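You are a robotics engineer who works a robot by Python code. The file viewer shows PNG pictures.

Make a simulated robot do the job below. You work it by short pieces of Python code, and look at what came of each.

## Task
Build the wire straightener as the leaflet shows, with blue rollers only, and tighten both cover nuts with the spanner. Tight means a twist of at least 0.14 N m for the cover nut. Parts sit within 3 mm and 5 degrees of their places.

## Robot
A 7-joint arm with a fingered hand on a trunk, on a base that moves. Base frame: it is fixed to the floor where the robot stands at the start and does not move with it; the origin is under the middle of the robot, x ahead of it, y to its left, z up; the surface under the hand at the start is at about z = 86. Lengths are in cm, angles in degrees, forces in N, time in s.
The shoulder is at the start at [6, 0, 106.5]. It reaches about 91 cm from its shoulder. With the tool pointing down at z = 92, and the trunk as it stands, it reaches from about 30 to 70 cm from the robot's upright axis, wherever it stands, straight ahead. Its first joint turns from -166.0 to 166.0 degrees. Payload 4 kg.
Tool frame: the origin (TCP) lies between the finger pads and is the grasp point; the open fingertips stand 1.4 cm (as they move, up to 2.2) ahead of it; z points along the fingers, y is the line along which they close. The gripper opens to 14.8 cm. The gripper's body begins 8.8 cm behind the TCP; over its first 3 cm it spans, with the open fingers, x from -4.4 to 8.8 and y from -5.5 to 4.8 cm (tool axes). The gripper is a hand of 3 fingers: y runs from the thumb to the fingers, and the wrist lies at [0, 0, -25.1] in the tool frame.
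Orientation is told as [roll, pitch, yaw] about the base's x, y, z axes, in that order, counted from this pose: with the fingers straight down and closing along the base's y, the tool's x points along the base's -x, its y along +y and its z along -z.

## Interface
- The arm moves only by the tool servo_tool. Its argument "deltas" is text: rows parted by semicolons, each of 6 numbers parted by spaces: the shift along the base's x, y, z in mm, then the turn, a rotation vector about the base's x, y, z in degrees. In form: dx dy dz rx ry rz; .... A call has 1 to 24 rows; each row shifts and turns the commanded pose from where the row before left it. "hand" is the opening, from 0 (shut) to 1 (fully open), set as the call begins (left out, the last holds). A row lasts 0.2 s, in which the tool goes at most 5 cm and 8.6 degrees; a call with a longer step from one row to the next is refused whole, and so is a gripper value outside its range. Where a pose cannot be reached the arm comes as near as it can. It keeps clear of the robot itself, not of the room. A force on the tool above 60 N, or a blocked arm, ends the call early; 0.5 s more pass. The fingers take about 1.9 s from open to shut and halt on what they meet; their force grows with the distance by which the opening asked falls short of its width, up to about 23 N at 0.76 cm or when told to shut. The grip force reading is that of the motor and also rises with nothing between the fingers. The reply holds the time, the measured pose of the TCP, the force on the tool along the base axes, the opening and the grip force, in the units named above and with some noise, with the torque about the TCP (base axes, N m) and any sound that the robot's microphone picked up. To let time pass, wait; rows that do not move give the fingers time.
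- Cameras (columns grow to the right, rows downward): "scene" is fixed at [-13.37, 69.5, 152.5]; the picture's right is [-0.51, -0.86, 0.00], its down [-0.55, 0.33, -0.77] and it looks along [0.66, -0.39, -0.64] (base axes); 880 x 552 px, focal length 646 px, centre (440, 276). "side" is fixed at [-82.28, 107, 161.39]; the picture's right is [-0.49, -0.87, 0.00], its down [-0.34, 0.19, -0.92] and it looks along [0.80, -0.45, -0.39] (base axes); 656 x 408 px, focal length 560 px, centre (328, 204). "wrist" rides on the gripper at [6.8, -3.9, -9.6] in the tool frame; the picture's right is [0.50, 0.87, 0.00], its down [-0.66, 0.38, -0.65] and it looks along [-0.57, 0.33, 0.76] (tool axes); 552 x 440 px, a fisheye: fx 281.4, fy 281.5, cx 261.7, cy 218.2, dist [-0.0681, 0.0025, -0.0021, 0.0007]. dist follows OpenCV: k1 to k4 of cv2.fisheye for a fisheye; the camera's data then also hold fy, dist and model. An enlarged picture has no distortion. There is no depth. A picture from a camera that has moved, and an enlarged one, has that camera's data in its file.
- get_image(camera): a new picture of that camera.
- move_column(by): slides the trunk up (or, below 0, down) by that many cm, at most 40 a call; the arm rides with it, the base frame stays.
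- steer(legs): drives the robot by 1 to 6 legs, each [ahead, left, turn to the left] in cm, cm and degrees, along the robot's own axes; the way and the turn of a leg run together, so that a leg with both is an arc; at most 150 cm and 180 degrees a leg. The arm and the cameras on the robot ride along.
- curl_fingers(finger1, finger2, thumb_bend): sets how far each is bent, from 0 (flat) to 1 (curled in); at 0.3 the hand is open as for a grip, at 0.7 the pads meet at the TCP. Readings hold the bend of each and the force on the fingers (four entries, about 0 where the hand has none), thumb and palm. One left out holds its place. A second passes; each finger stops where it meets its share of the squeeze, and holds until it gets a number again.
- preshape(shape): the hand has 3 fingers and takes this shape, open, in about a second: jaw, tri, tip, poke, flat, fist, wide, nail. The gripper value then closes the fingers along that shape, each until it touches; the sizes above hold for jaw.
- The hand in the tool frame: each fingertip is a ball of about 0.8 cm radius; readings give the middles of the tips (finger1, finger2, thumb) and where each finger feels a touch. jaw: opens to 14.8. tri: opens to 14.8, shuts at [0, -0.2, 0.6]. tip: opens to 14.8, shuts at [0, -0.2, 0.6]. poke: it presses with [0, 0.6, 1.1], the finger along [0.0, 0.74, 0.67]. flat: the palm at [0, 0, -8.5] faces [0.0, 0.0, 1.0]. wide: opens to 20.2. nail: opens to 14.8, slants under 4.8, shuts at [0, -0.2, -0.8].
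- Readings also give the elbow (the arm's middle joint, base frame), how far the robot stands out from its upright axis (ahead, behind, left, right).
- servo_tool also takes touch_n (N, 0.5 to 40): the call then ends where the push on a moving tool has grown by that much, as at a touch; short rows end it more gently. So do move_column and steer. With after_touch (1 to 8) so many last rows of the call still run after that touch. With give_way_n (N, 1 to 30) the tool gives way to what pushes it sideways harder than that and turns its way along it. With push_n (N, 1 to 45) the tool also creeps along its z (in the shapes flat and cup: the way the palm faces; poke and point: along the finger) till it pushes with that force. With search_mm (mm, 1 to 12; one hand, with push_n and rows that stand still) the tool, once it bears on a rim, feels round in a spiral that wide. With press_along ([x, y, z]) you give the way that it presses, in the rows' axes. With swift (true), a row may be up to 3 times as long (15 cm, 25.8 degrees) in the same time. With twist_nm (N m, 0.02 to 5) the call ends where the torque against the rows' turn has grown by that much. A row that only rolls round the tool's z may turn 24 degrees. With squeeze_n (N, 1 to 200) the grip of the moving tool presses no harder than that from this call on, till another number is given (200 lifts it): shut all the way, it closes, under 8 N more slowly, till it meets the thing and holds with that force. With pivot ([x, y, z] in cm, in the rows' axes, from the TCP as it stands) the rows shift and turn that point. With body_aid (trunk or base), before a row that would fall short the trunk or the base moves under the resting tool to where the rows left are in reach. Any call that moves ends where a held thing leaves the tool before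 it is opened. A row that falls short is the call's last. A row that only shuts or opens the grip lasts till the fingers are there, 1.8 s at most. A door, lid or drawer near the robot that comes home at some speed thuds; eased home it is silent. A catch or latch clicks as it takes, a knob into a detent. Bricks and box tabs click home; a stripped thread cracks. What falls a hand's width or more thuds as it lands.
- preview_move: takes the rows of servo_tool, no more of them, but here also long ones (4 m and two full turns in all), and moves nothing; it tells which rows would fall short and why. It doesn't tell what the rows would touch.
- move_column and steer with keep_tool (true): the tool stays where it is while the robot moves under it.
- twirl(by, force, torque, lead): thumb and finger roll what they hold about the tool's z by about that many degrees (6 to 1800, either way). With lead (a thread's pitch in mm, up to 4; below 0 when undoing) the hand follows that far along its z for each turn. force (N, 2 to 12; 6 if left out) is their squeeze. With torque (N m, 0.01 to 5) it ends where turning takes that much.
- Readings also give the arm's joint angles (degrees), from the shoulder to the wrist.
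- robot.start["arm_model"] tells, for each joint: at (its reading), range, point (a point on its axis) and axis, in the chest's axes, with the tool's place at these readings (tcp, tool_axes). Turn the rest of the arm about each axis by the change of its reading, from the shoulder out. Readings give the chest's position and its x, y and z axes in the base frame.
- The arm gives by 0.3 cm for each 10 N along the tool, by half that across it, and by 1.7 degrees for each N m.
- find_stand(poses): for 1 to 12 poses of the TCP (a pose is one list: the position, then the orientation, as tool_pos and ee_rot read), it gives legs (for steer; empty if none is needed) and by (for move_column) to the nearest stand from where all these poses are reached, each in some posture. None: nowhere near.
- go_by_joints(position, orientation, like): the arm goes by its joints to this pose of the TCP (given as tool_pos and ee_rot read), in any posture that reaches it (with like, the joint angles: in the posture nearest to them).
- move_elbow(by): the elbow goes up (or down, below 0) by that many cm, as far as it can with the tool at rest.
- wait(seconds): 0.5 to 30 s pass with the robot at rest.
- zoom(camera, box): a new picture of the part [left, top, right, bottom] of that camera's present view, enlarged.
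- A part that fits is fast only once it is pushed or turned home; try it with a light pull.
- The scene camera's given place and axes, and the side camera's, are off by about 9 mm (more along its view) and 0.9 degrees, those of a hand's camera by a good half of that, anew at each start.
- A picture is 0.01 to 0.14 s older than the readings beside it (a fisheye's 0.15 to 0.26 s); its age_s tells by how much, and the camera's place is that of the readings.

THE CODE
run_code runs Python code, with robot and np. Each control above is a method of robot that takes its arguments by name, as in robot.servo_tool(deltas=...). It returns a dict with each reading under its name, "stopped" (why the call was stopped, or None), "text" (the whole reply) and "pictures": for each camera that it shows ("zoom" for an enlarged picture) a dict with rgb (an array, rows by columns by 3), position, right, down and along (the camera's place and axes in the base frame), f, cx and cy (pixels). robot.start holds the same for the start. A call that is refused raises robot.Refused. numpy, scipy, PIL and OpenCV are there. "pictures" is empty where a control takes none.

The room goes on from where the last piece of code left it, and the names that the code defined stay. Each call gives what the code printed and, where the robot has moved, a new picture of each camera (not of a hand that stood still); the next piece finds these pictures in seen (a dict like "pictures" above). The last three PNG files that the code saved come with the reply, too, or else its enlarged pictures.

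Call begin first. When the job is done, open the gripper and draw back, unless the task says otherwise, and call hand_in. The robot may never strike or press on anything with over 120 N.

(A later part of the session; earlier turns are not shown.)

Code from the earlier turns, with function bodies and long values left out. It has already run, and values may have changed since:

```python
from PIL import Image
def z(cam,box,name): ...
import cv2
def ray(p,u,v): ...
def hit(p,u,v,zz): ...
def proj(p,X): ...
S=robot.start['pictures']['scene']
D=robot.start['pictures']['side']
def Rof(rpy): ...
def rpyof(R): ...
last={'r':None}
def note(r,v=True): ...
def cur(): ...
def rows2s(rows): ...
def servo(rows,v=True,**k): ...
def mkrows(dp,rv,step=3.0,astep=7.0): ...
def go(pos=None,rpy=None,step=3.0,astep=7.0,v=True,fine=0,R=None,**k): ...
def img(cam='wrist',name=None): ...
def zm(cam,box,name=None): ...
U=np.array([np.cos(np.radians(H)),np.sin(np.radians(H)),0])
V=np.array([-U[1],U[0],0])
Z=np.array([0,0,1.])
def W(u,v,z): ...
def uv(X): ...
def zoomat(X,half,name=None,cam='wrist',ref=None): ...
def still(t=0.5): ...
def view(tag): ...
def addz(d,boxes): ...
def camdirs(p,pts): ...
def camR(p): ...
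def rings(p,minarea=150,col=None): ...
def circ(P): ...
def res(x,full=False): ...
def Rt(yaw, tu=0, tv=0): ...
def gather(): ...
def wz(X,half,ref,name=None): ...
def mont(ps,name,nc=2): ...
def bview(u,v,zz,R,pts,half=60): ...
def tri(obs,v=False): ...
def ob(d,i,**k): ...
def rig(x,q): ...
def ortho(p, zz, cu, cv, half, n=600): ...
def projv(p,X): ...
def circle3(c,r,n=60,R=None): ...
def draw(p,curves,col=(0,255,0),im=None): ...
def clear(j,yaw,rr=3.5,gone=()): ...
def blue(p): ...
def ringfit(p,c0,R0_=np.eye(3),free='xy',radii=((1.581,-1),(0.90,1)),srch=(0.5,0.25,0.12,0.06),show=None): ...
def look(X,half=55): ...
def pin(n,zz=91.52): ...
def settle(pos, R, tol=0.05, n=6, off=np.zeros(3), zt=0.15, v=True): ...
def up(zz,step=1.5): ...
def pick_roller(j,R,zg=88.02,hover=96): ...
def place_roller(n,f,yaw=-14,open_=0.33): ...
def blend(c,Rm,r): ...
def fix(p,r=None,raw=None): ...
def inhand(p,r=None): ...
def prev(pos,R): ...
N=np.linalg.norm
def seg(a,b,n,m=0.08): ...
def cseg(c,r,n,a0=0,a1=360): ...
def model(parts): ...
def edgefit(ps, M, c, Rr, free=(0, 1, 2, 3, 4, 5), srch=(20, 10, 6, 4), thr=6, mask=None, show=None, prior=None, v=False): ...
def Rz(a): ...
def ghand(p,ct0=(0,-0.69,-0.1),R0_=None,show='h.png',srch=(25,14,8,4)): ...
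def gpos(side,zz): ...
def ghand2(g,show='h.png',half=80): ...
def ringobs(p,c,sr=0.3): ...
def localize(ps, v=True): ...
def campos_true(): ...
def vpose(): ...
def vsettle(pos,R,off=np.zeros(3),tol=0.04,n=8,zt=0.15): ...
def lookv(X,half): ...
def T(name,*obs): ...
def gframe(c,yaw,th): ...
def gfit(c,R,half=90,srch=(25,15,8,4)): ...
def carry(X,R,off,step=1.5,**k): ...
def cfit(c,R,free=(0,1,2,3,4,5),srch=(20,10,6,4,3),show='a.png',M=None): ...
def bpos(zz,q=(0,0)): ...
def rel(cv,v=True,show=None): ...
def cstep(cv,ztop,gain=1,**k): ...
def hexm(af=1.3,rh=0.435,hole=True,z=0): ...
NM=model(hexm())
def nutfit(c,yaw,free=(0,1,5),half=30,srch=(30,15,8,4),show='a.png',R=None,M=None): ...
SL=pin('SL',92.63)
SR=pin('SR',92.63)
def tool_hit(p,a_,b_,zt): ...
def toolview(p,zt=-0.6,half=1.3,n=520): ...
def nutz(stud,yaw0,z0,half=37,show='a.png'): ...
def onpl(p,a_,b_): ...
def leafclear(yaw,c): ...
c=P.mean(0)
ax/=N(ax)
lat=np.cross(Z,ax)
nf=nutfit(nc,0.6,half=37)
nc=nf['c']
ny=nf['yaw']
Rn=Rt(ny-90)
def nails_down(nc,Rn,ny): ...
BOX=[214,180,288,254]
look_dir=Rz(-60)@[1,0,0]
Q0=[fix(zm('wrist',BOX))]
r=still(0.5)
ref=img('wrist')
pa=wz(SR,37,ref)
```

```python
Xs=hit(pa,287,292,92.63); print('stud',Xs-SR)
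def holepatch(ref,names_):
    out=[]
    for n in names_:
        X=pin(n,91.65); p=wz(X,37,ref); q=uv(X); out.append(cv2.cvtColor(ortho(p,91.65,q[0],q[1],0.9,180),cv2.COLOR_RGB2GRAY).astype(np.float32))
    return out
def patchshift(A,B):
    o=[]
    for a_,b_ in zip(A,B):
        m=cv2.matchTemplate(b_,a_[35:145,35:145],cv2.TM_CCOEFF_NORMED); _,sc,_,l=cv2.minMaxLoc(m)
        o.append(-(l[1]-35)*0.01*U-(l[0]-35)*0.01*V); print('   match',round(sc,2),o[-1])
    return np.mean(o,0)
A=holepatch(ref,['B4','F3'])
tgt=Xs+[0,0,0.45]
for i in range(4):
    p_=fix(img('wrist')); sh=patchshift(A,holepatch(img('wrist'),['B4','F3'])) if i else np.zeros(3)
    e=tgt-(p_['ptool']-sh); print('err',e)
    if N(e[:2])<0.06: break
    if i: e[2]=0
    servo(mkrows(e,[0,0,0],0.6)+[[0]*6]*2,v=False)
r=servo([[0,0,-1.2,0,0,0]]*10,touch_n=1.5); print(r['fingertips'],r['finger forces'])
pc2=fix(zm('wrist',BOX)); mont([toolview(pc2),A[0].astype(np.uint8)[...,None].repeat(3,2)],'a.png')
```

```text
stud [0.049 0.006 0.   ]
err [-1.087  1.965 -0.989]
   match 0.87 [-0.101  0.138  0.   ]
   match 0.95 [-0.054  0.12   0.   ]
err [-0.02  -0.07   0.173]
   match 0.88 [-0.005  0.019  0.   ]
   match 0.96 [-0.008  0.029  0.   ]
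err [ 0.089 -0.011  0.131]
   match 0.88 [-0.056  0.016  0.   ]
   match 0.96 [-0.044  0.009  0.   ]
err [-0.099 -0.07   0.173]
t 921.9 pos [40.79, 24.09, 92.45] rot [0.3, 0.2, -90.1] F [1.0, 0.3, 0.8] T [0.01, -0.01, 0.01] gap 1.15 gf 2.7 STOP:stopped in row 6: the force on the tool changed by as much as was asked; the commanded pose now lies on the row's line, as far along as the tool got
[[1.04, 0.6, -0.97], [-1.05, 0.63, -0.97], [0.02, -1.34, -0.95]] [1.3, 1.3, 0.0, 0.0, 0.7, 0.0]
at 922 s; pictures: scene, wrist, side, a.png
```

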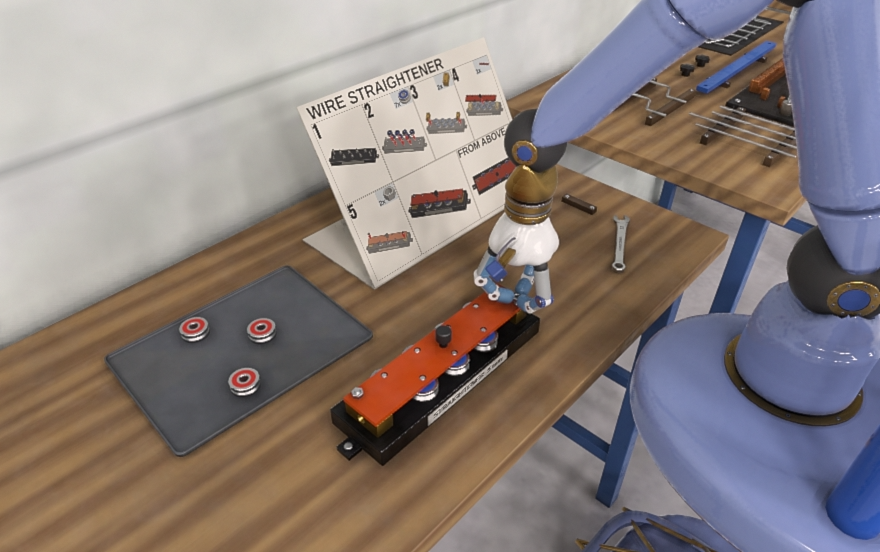

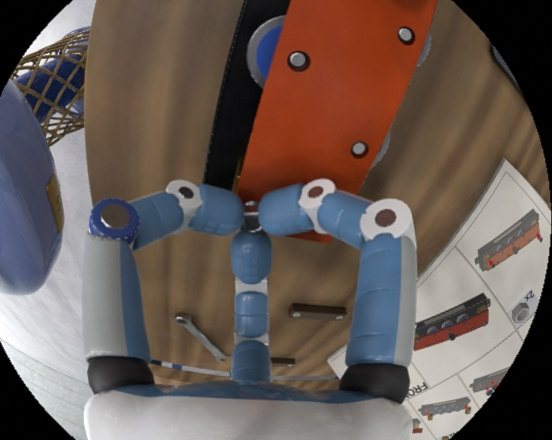

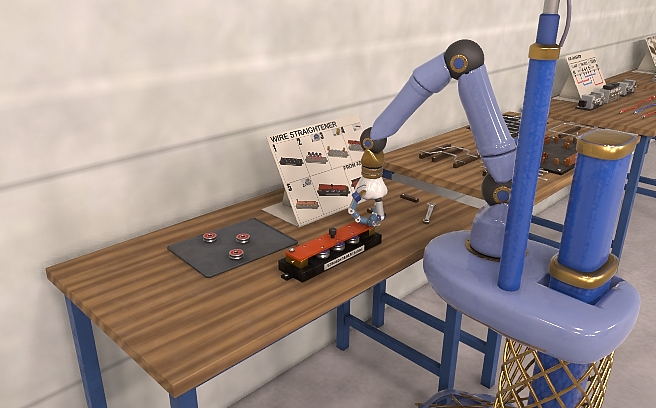

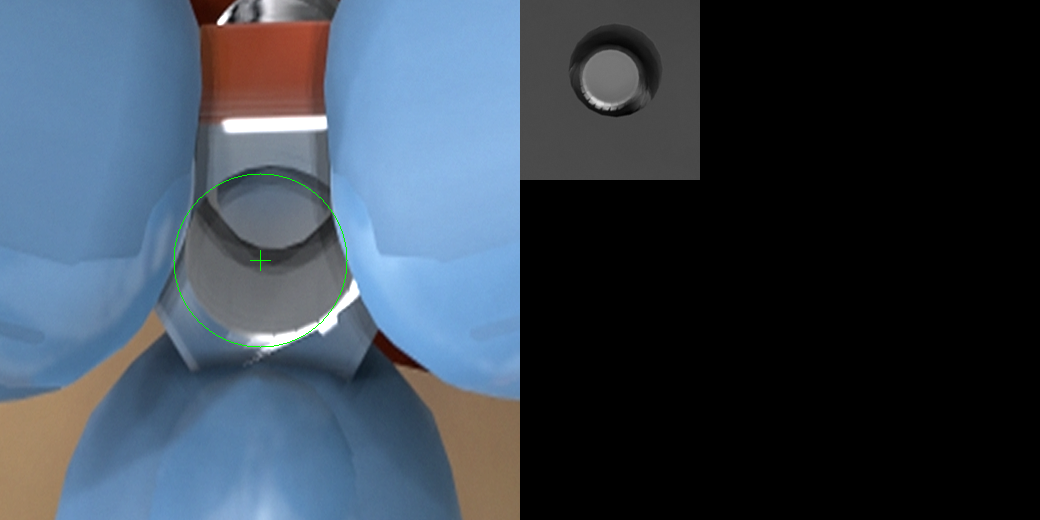

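```python
import inspect
r=robot.wait(seconds=0.5); print(r['text'])
```

```text
t: 922.4
tool_pos: [40.79, 24.09, 92.46]
ee_rot: [0.3, 0.2, -90.1]
force: [1.1, 0.6, 0.1]
mean force: [0.59, 0.5, 0.16]
ft_torque: [0.0, -0.01, 0.0]
finger_gap: 1.15
gripper_force: 2.4
shape: nail
bend: [0.73, 0.73, 0.61]
finger forces: [1.1, 1.3, 0.0, 0.1, 0.5, 0.0]
fingertips: [[1.04, 0.6, -0.97], [-1.05, 0.63, -0.97], [0.02, -1.34, -0.95]]
touch: [[0.59, 0.27, -0.63], [-0.58, 0.3, -0.58], [0.08, -0.54, -0.62]]
joint angles: [-26.3, 17.0, -7.3, 125.3, 3.7, 37.6, 31.7]
elbow: [21.68, 11.61, 140.72]
trunk travel left (down, up): [-53.2, 5.8]
robot x, y, heading: [5.56, 1.51, 15.4]
stands out: [45.4, 33.7, 33.9, 30.9]
chest position: [5.6, 1.76, 109.71]
chest axes: [[0.9647, 0.2634, -0.0001], [-0.2634, 0.9647, -0.0001], [0.0001, 0.0001, 1.0]]
at 922 s; pictures: scene, wrist, side
```

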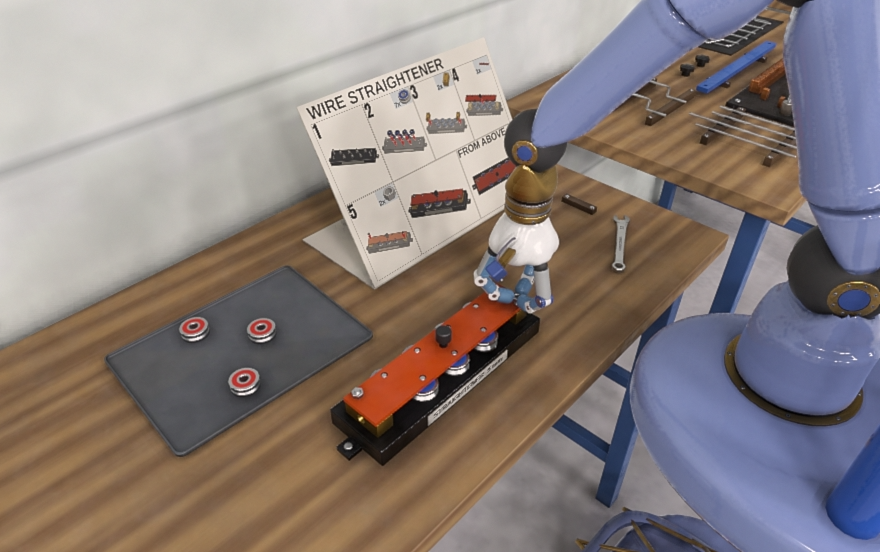

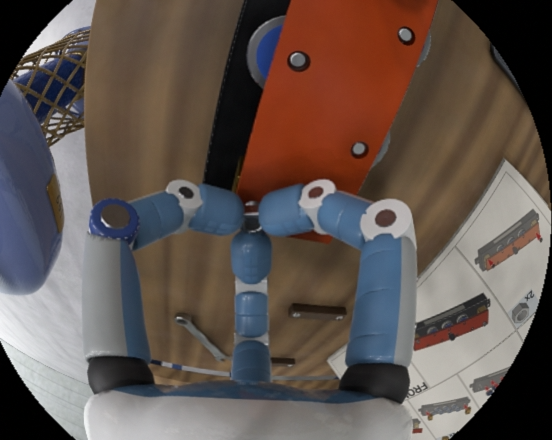

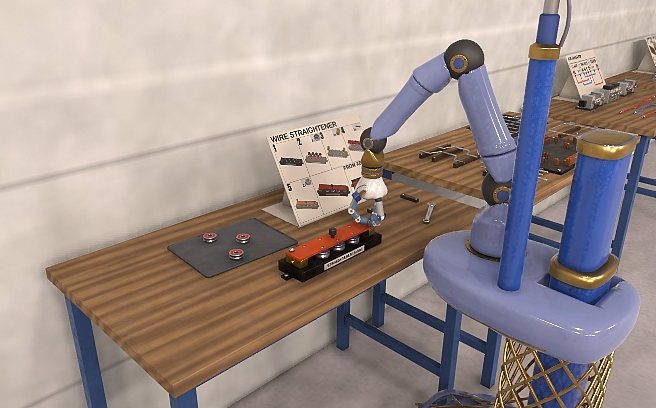

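```python
r=servo([[0]*6]*3,push_n=2.5); print(r['finger forces'],r['touch'])
for k in range(3):
    r=servo([[0,0,0,0,0,-7.5]]*6,push_n=2.5); print(r['finger forces'],r['touch'],r['joint angles'])
    if r['stopped']: break
p=look(np.r_[SR[:2],92.8],37)
```

```text
t 923.4 pos [40.79, 24.08, 92.38] rot [0.3, 0.2, -90.1] F [0.75, -0.07, 1.65] T [-0.01, -0.01, 0.01] gap 1.15 gf 2.5 
[1.9, 1.7, 0.0, 0.1, 1.2, 0.1] [[0.58, 0.31, -0.68], [-0.59, 0.32, -0.62], [0.02, -0.6, -0.71]]
t 925.1 pos [40.77, 24.08, 92.37] rot [-0.1, 0.0, -134.9] F [0.6, 0.8, 1.7] T [0.02, -0.03, 0.03] gap 1.16 gf 3.2 
[1.9, 1.5, 0.0, 0.0, 1.3, 0.1] [[0.55, 0.29, -0.67], [-0.66, 0.19, -0.68], [0.13, -0.69, -0.7]] [-34.2, 17.8, -16.2, 125.1, 8.2, 38.0, 72.5]
t 926.8 pos [40.75, 24.13, 92.24] rot [0.0, 0.3, 179.9] F [1.7, 2.0, 1.4] T [0.01, 0.03, 0.01] gap 1.18 gf 2.4 
[2.1, 1.7, 0.0, 0.0, 2.0, 0.0] [[0.67, 0.34, -0.79], [-0.62, 0.19, -0.77], [0.07, -0.72, -0.84]] [-42.6, 18.8, -25.6, 125.3, 13.0, 38.1, 113.3]
t 928.4 pos [40.88, 24.01, 92.13] rot [-0.2, 0.0, 135.1] F [-0.1, -0.8, 2.6] T [0.0, 0.01, 0.02] gap 1.21 gf 2.2 
[2.1, 2.0, 0.1, 0.0, 1.9, 0.0] [[0.65, 0.49, -0.81], [-0.58, 0.18, -0.76], [0.12, -0.67, -0.83]] [-51.0, 20.7, -35.4, 125.2, 19.0, 39.1, 152.6]
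at 929 s; pictures: scene, wrist, side, 1430_zoom.png
```

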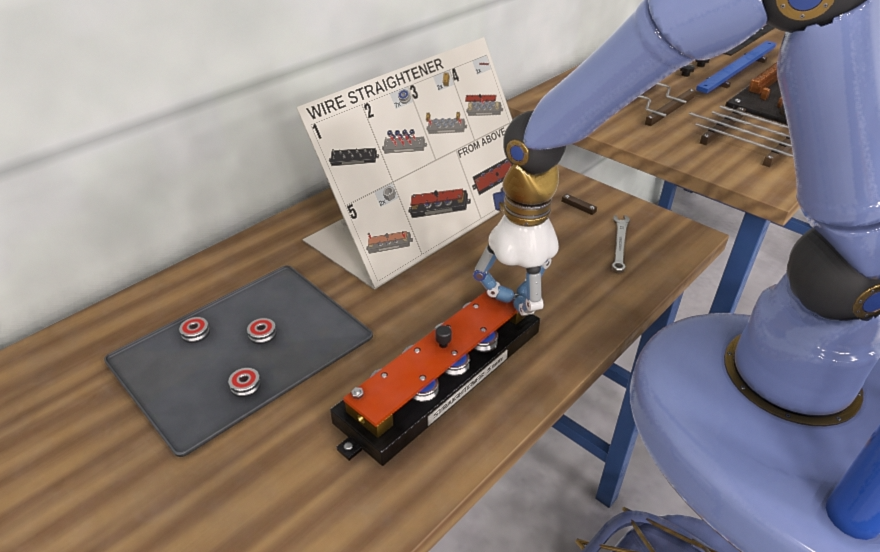

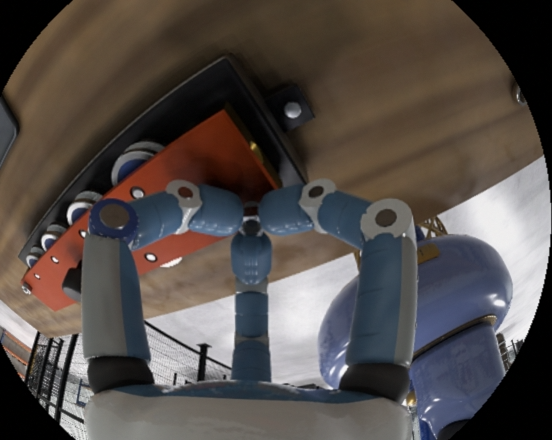

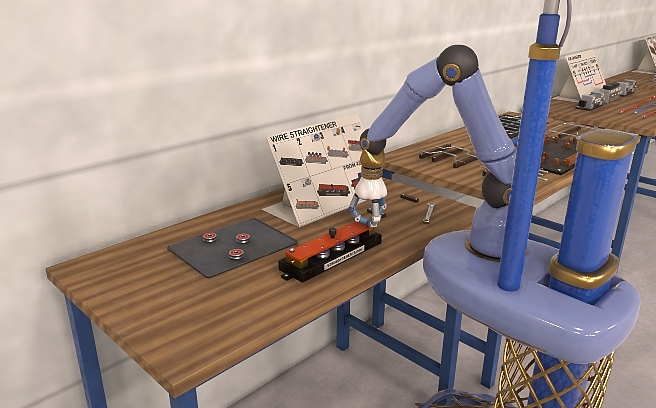

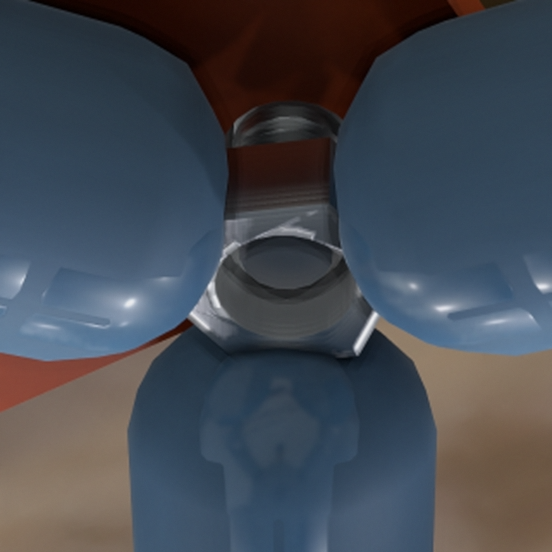

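```python
r=servo([[0]*6]*3,hand=0.17); print(r['finger forces'])
g=nutz(SR,-45,92.9)
print(g['c'],g['yaw'])
```

```text
t 930.5 pos [40.88, 24.02, 92.11] rot [-0.1, 0.1, 135.2] F [0.02, -0.04, 0.6] T [-0.02, -0.04, -0.02] gap 2.42 gf 0.0 
[0.0, 0.0, 0.1, 0.0, 0.0, 0.0]
nut at [-0.009 -0.047  0.27 ] flat dir 54.1 68 ct [ 0.024  0.028 -0.75 ]
[40.878 24.004 92.9  ] -5.889929463002958
at 931 s; pictures: scene, wrist, side, a.png
```

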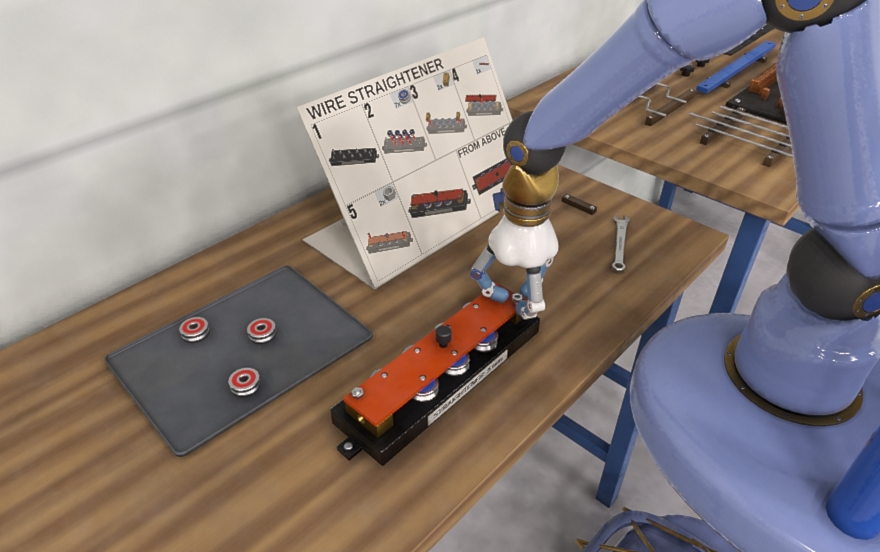

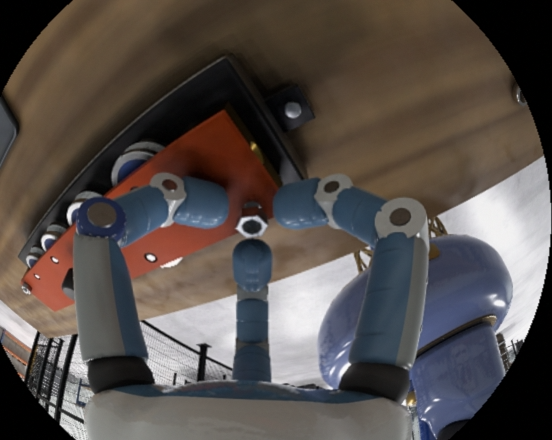

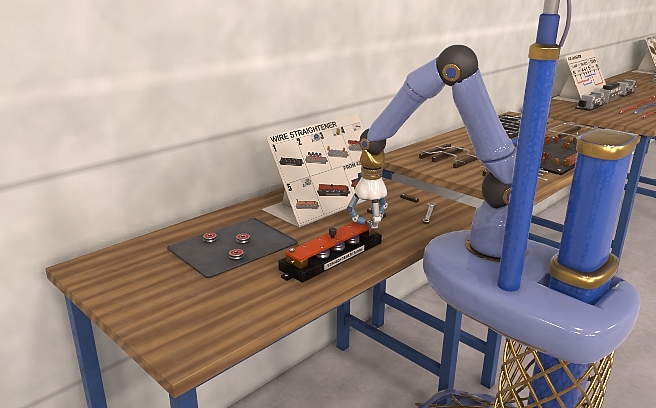

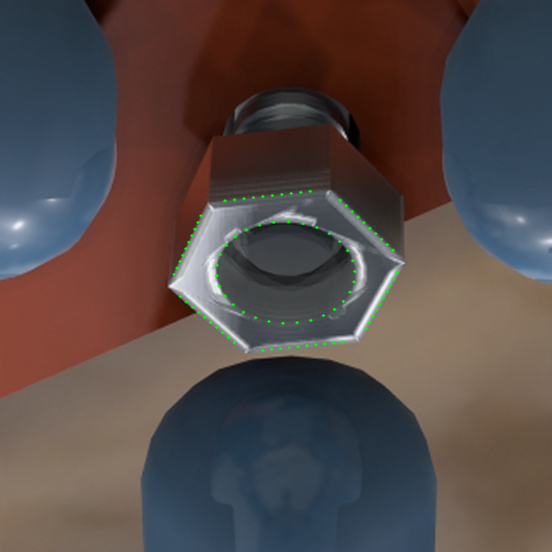

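```python
up(0.12) if False else None
r=servo([[0,0,0.1,0,0,189/24]]*24)
settle(np.r_[SR[:2],92.22],Rt(-36))
g=nutz(SR,54,92.9)
r=robot.twirl(by=720,force=4,torque=0.04,lead=1.25); note(r); print(r['text'][-700:])
g=nutz(SR,54,92.65)
```

```text
t 936.3 pos [40.73, 24.04, 92.44] rot [-0.1, 0.2, -35.6] F [-0.4, 0.5, -0.4] T [0.02, -0.02, 0.02] gap 2.43 gf 0.1 
settled err [ 0.027  0.011 -0.1  ] rot [0.0, 0.1, -36.3] n 3
nut at [0.006 0.007 0.27 ] flat dir 59.2 51 ct [-0.032  0.039 -0.575]
t 978.2 pos [40.8, 24.03, 92.42] rot [-0.2, -0.3, 143.5] F [-0.35, 0.07, 0.2] T [0.01, 0.04, -0.01] gap 1.64 gf 0.0 
: [40.8, 24.03, 92.42]
ee_rot: [-0.2, -0.3, 143.5]
force: [-1.1, -0.4, -0.1]
mean force: [-0.35, 0.07, 0.2]
ft_torque: [0.01, 0.04, -0.01]
finger_gap: 1.64
gripper_force: 0.0
shape: nail
bend: [0.71, 0.71, 0.59]
finger forces: [0.1, 0.0, 0.1, 0.0, 0.1, 0.1]
fingertips: [[1.41, 0.83, -0.82], [-1.33, 0.83, -0.86], [-0.06, -1.64, -0.82]]
joint angles: [-59.4, 23.0, -45.8, 125.2, 25.8, 41.2, 137.8]
elbow: [18.13, 17.42, 139.71]
trunk travel left (down, up): [-53.2, 5.8]
robot x, y, heading: [5.56, 1.51, 15.4]
stands out: [50.2, 33.7, 33.9, 30.9]
chest position: [5.51, 1.7, 109.58]
chest axes: [[0.9647, 0.2634, 0.0], [-0.2634, 0.9647, -0.0001], [0.0, 0.0001, 1.0]]
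fingers rolled: 720.0
strokes: 5
nut at [-0.115  0.003  0.02 ] flat dir 55.1 57 ct [-0.045  0.005 -0.256]
at 979 s; pictures: scene, wrist, side, a.png
```

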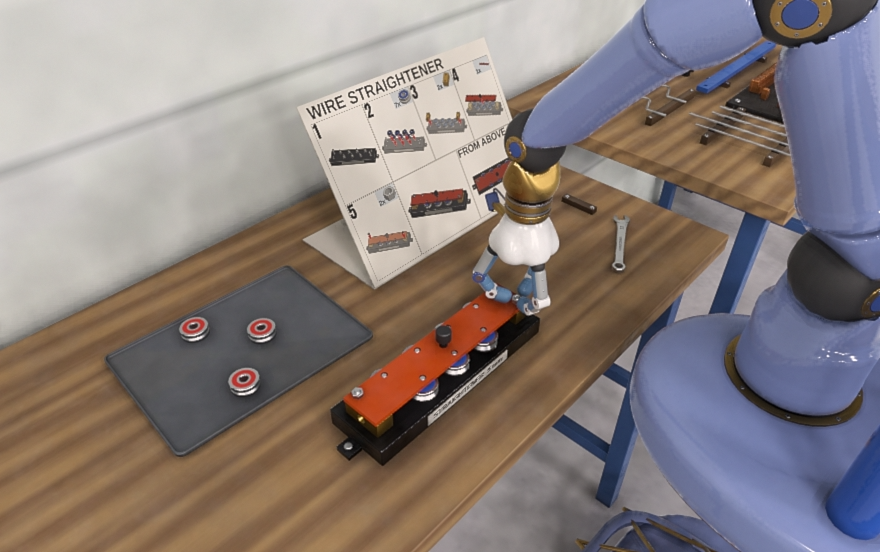

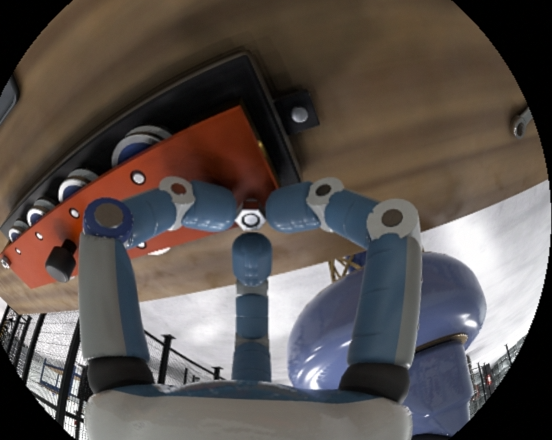

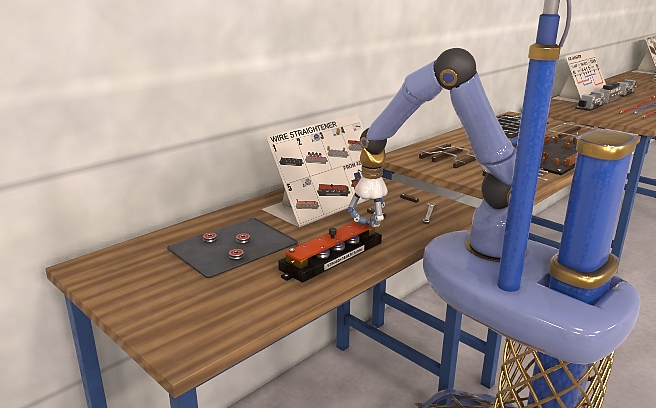

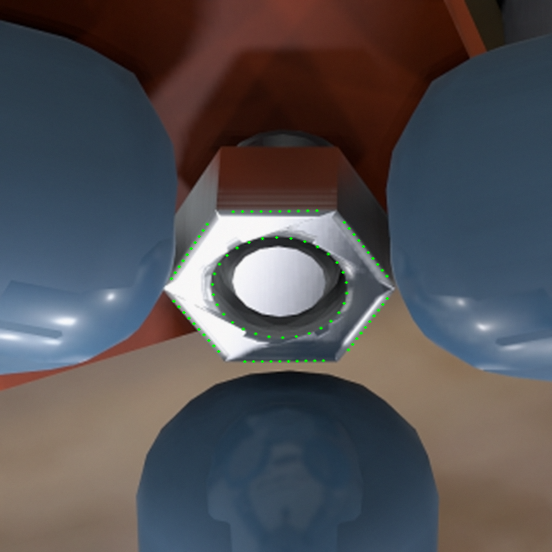

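```python
r=servo([[0]*6]*2,hand=0.17)
r=servo([[0,0,0,0,0,181/24]]*24)
settle(np.r_[SR[:2],92.0],Rt(-35),zt=0.08)
g=nutz(SR,55,92.4)
r=robot.twirl(by=720,force=4,torque=0.04,lead=1.25); note(r); print(r['text'][-200:])
g=nutz(SR,54,92.15)
```

```text
t 979.5 pos [40.8, 24.04, 92.42] rot [-0.2, -0.3, 143.5] F [-0.32, 0.22, 0.22] T [0.04, 0.0, -0.03] gap 2.44 gf 0.1 
t 984.7 pos [40.81, 23.96, 92.38] rot [-0.2, -0.3, -35.4] F [0.6, -0.5, 0.3] T [-0.01, -0.01, 0.0] gap 2.45 gf 0.0 
settled err [-0.023 -0.009 -0.05 ] rot [-0.1, -0.3, -35.1] n 2
nut at [ 0.041  0.084 -0.23 ] flat dir 26.6 26 ct [ 0.013  0.079 -0.344]
t 1026.4 pos [40.75, 24.28, 91.83] rot [0.5, -0.3, -53.4] F [-1.91, 0.4, 1.13] T [0.02, 0.04, -0.03] gap 1.08 gf 4.1 STOP:the grip shut on nothing
 30.9]
chest position: [5.51, 1.7, 109.58]
chest axes: [[0.9647, 0.2633, 0.0001], [-0.2633, 0.9647, -0.0001], [-0.0001, 0.0001, 1.0]]
fingers rolled: 618.0
strokes: 5
stopped: the grip shut on nothing
nut at [ 0.067 -0.107 -0.48 ] flat dir 37.3 21 ct [-0.34  -0.032 -0.341]
at 1027 s; pictures: scene, wrist, side, a.png
```

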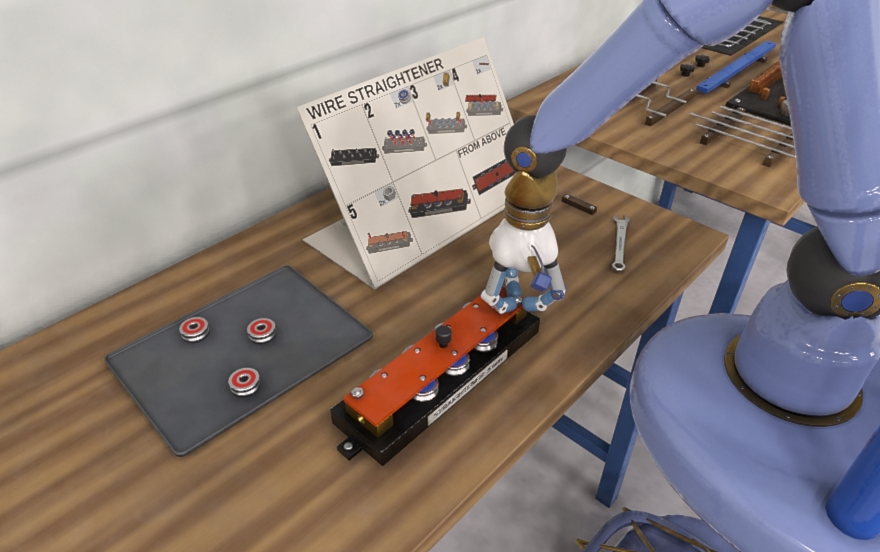

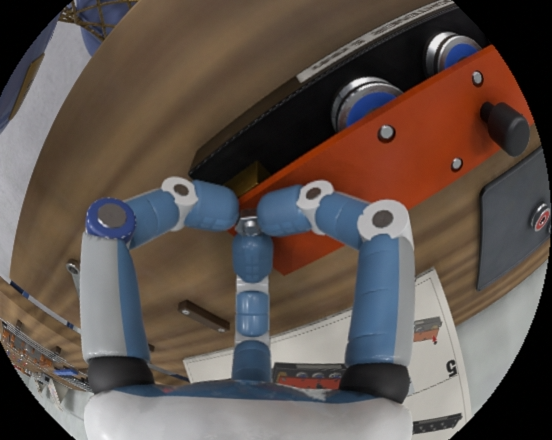

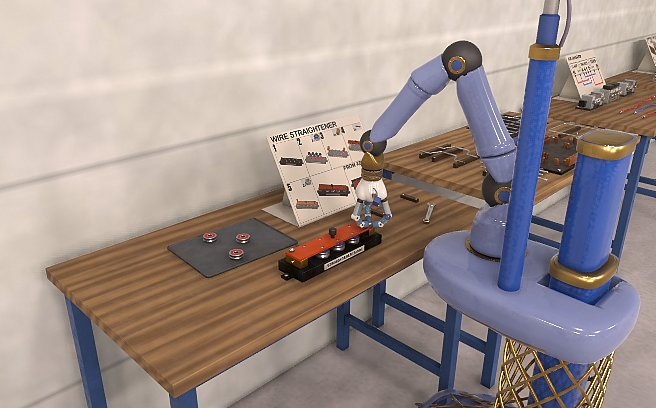

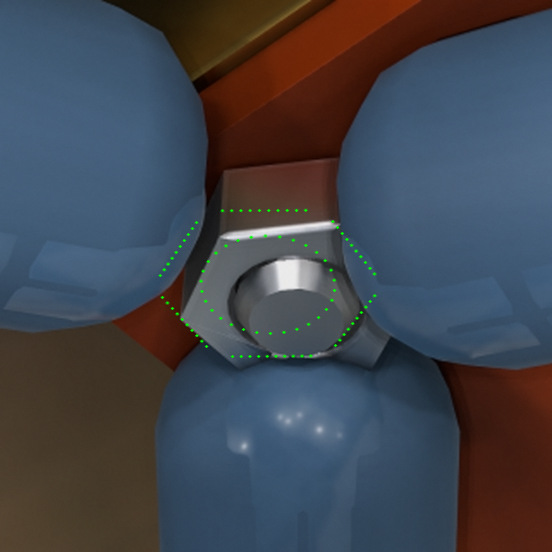

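```python
r=servo([[0]*6]*3,hand=0.2)
up(0.6)
settle(np.r_[SR[:2],92.5],Rt(-53),zt=0.1)
g=nutz(SR,40,92.1)
p=g['p']
gg=edgefit(p,NM,g['c'],g['R'],free=(0,1,2,5),srch=(8,4,3),thr=10,show='b.png'); print(gg['c'],gg['yaw'],gg['inl'])
```

```text
t 1029.0 pos [40.76, 24.29, 91.8] rot [0.6, -0.3, -53.4] F [-0.19, -0.01, 0.55] T [0.0, 0.01, 0.02] gap 3.0 gf 0.1 
Traceback (most recent call last):
  File "code104", line 2, in <module>
    up(0.6)
    ~~^^^^^
  File "code30", line 3, in up
    p,_=cur(); return servo(mkrows([0,0,zz-p[2]],[0,0,0],step),v=False)
                      ~~~~~^^^^^^^^^^^^^^^^^^^^^^^^^^^^^^^^^^^^^^^^^^^^
  File "code8", line 6, in servo
    return note(robot.servo_tool(deltas=rows2s(rows),**k),v)
                ~~~~~~~~~~~~~~~~^^^^^^^^^^^^^^^^^^^^^^^^^
Refused: the rows must be a list of 1 to 24 entries
at 1029 s; pictures: scene, wrist, side
```

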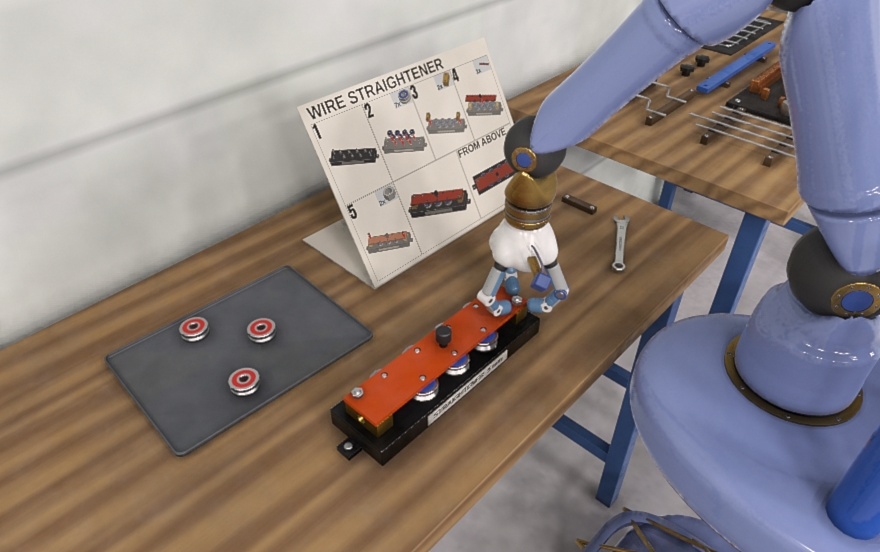

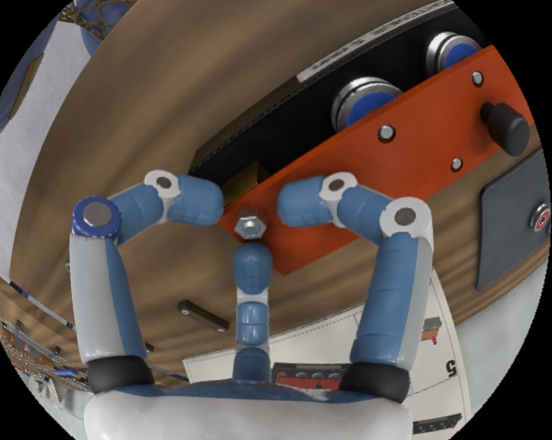

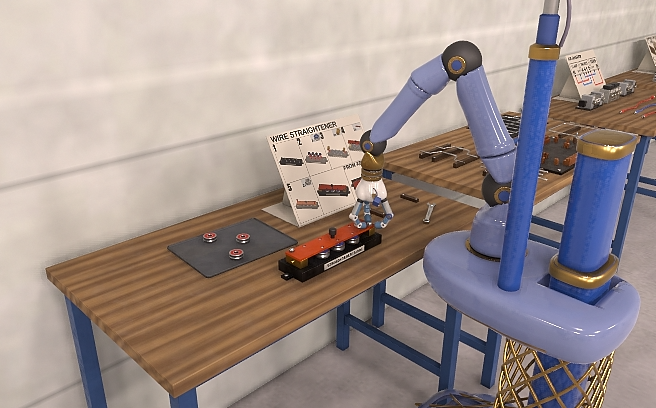

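```python
def up(zz,step=3.0):
    assert zz>86.5
    p,_=cur(); return servo(mkrows([0,0,zz-p[2]],[0,0,0],step),v=False)
settle(np.r_[SR[:2],92.5],Rt(-53),zt=0.1)
g=nutz(SR,40,92.1)
p=g['p']
gg=edgefit(p,NM,g['c'],g['R'],free=(0,1,2,5),srch=(8,4,3),thr=10,show='b.png'); print(gg['c'],gg['yaw'],gg['inl'])
```

```text
settled err [ 0.017 -0.179  0.   ] rot [0.1, -0.1, -52.8] n 5
nut at [ 0.105  0.133 -0.53 ] flat dir 19.6 18 ct [-0.057  0.108  0.439]
[40.907 24.223 92.215] 21.57243710746081 18
at 1033 s; pictures: scene, wrist, side, a.png, b.png
```

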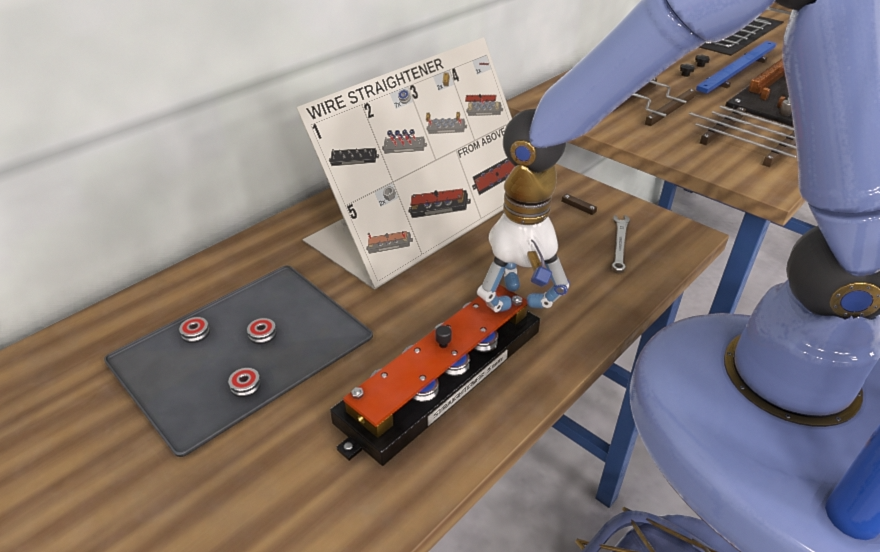

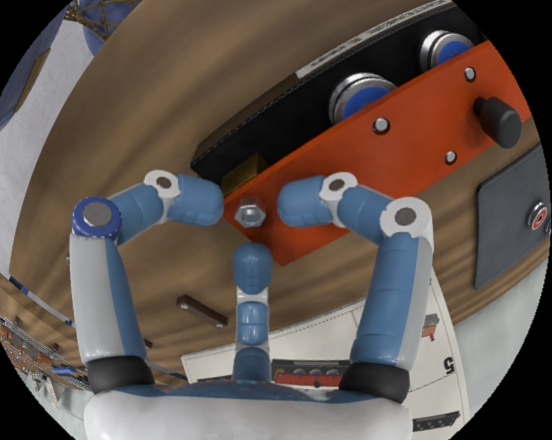

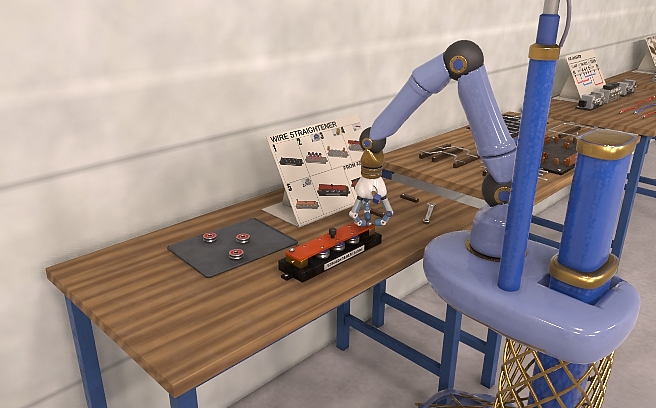

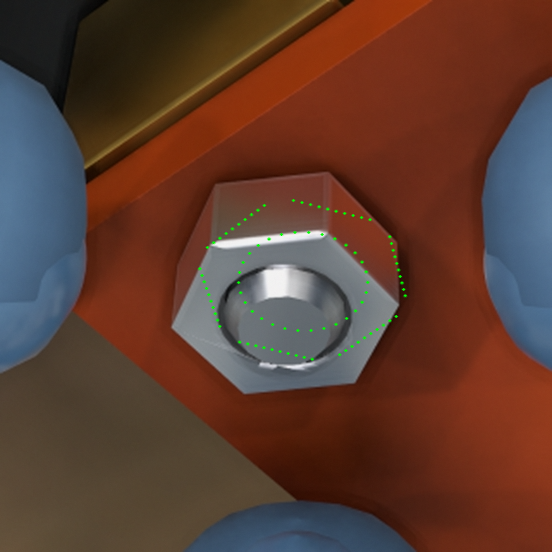

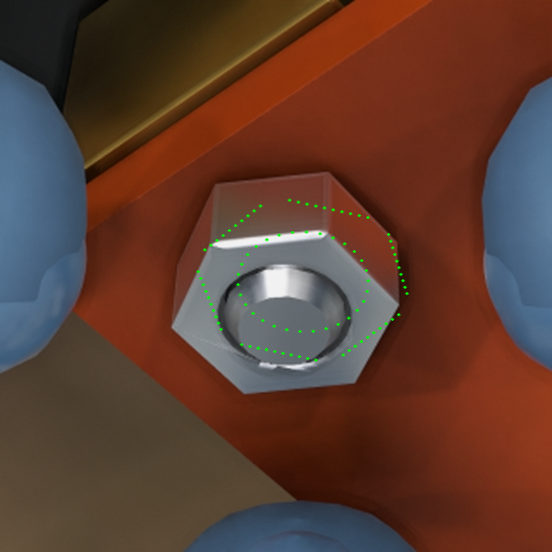

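```python
p=g['p']
st=hit(p,283,326,92.63); print('stud top',st,SR)
C=[(212,246),(328,234),(398,305),(355,382),(245,392),(172,327)]
for z in (92.3,92.4,92.5,92.6):
    X=np.array([hit(p,a,b,z) for a,b in C]); c=X.mean(0); print(z,c,N(X-c,axis=1).mean(), (np.degrees(np.arctan2((X-c)[:,1],(X-c)[:,0]))+30)%60)
ps=[]
for cam,P_ in (('scene',S),('side',D)):
    for s in (SL,SR):
        q=proj(P_,s); h=20 if cam=='scene' else 15
        ps.append(zm(cam,[q[0]-h,q[1]-h,q[0]+h,q[1]+h])['rgb'])
print([a.shape for a in ps])
ps=[cv2.resize(a,(500,500)) for a in ps]
mont(ps,'a.png',2)
```

```text
stud top [40.876 24.101 92.63 ] [40.887 24.051 92.63 ]
92.3 [41.061 24.025 92.3  ] 0.7637318226297518 [44.819 44.706 44.639 45.154 44.628 44.778]
92.4 [40.982 24.063 92.4  ] 0.7564042356834658 [44.819 44.706 44.639 45.154 44.628 44.778]
92.5 [40.904 24.1   92.5  ] 0.749076648737181 [44.819 44.706 44.639 45.154 44.628 44.778]
92.6 [40.825 24.138 92.6  ] 0.7417490617908967 [44.819 44.706 44.639 45.154 44.628 44.778]
[(552, 880, 3), (552, 880, 3), (408, 656, 3), (408, 656, 3)]
at 1033 s; pictures: a.png
```

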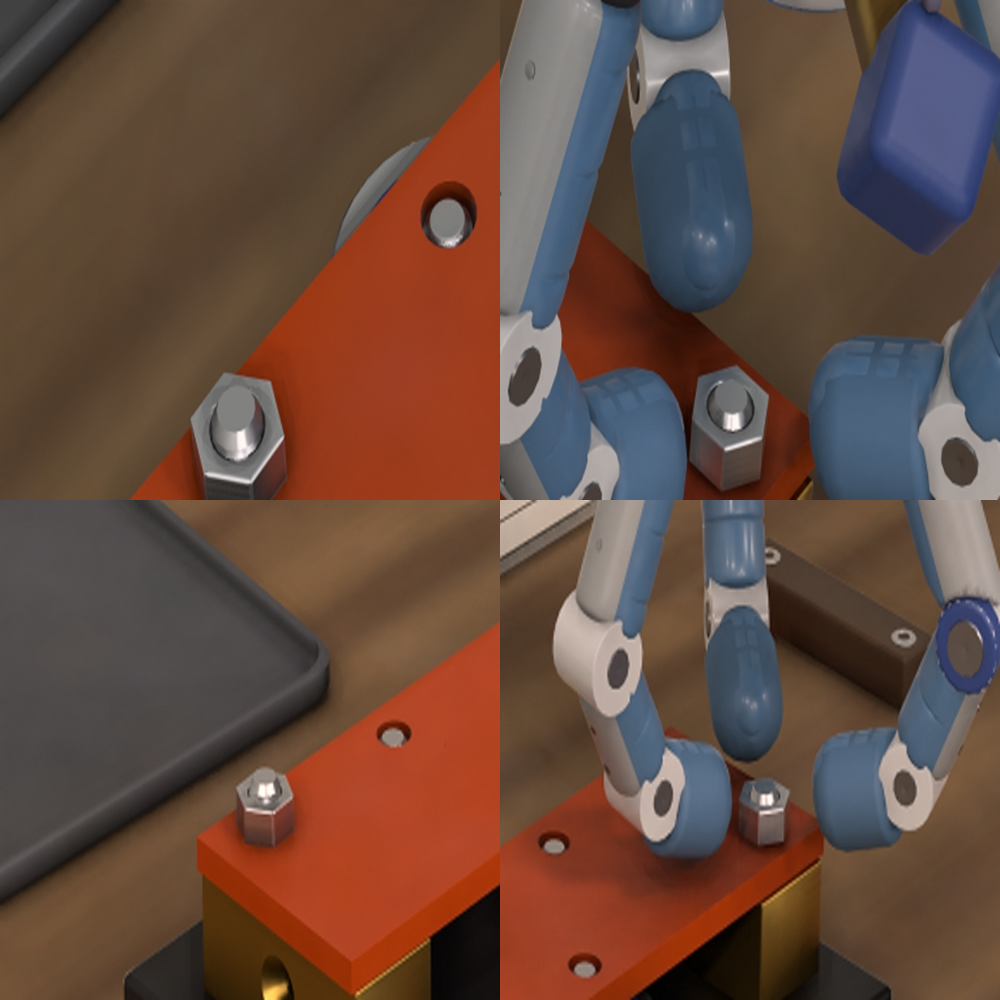

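```python
r=servo([[0]*6]*2,hand=0.16)
settle(np.r_[SR[:2]+[0,0.02],91.88],Rt(-45.2),zt=0.06)
r=still(0.5); print(r['mean force'],r['finger forces'],r['tool_pos'])
r=robot.twirl(by=540,force=4,torque=0.04,lead=1.0); note(r); print(r['text'][-200:])
p=look(np.r_[SR[:2],92.3],37)
```

```text
t 1034.6 pos [40.86, 24.22, 92.5] rot [0.2, -0.1, -52.9] F [-0.03, -0.2, -0.22] T [-0.01, 0.01, 0.0] gap 2.39 gf 0.1 
settled err [-0.013 -0.019 -0.02 ] rot [0.1, 0.0, -45.3] n 5
[-0.03, 0.18, 0.04] [0.1, 0.0, 0.1, 0.0, 0.1, 0.1] [40.91, 24.09, 91.91]
t 1079.3 pos [40.99, 24.09, 92.08] rot [-0.1, -0.5, -45.9] F [-0.1, -0.14, 0.4] T [0.0, 0.03, -0.01] gap 1.63 gf 0.0 
.51, 15.4]
stands out: [46.5, 33.7, 33.9, 30.9]
chest position: [5.52, 1.7, 109.58]
chest axes: [[0.9647, 0.2634, 0.0], [-0.2634, 0.9647, -0.0001], [0.0, 0.0001, 1.0]]
fingers rolled: 540.0
strokes: 5
at 1080 s; pictures: scene, wrist, side, 1488_zoom.png
```

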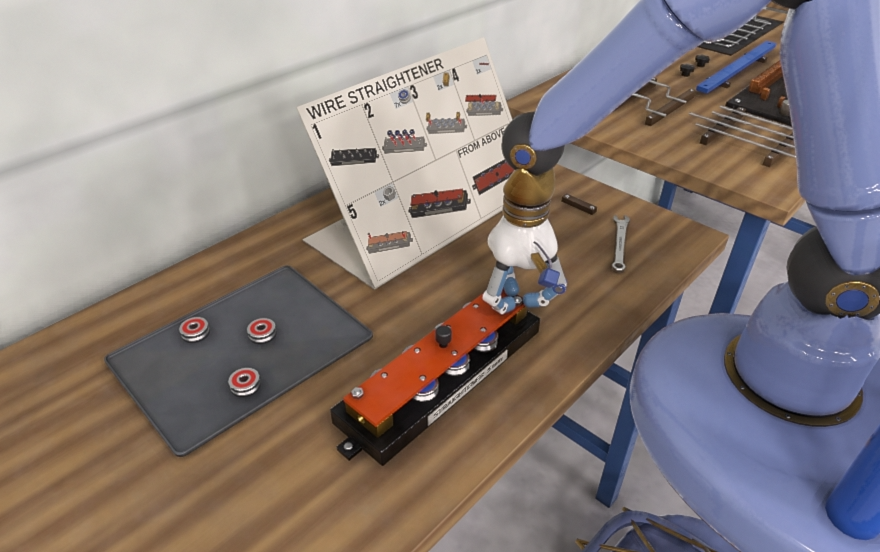

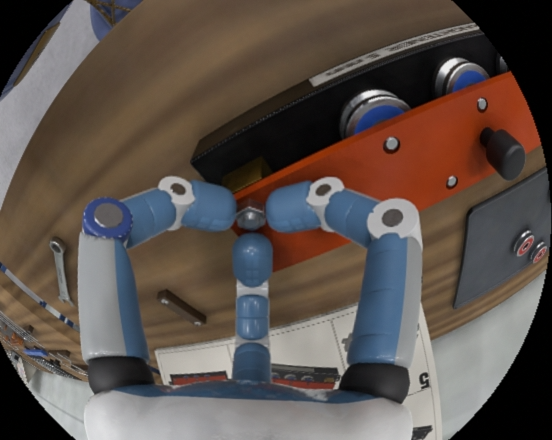

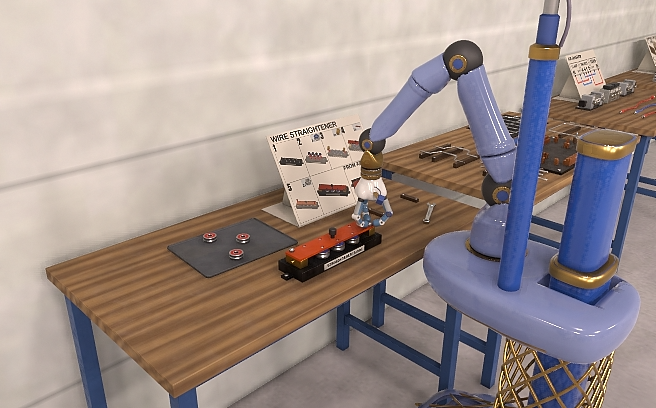

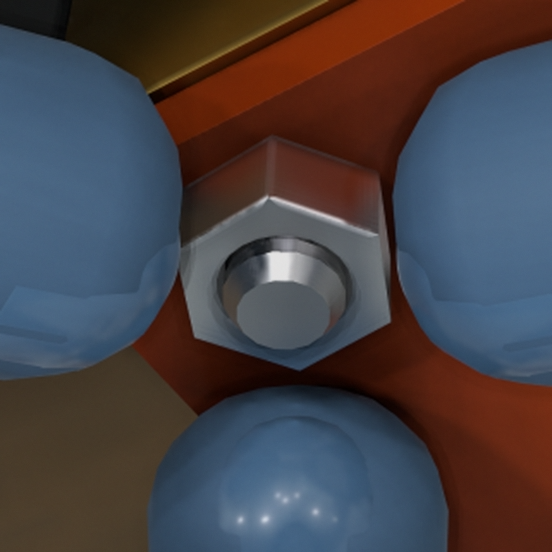

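```python
def nutman(p,C,stud,ztop=92.63):
    st=hit(p,stud[0],stud[1],ztop); best=None
    for z in np.arange(92.2,92.7,0.01):
        X=np.array([hit(p,a,b,z) for a,b in C]); c=X.mean(0); e=N(c[:2]-st[:2])
        if best is None or e<best[0]: best=(e,z,X,c)
    e,z,X,c=best; a=(np.degrees(np.arctan2((X-c)[:,1],(X-c)[:,0]))+30)
    fd=np.degrees(np.angle(np.exp(1j*np.radians(6*a)).mean()))/6%60
    print('stud',st,'nut top z %.2f'%z,'err %.3f'%e,'R %.3f'%N(X-c,axis=1).mean(),'flat dir %.1f'%fd); return fd
nutman(p,[(270,197),(379,236),(391,322),(299,370),(195,338),(180,250)],(284,314))
r=servo([[0]*6]*2,hand=0.2); up(95)
ps=[]
for cam,P_ in (('scene',S),('side',D)):
    for s in (SL,SR):
        q=proj(P_,s); h=20 if cam=='scene' else 15
        ps.append(zm(cam,[q[0]-h*1.6,q[1]-h*0.3,q[0]+h*1.6,q[1]+h*1.7])['rgb'])
ps=[cv2.resize(a,(800,500)) for a in ps]
mont(ps,'a.png',2)
```

```text
stud [40.93  24.089 92.63 ] nut top z 92.37 err 0.004 R 0.746 flat dir 20.3
t 1080.8 pos [40.99, 24.09, 92.08] rot [-0.1, -0.5, -45.9] F [-0.08, 0.08, -0.06] T [-0.01, -0.01, -0.01] gap 2.84 gf 0.1
at 1081 s; pictures: scene, wrist, side, a.png
```

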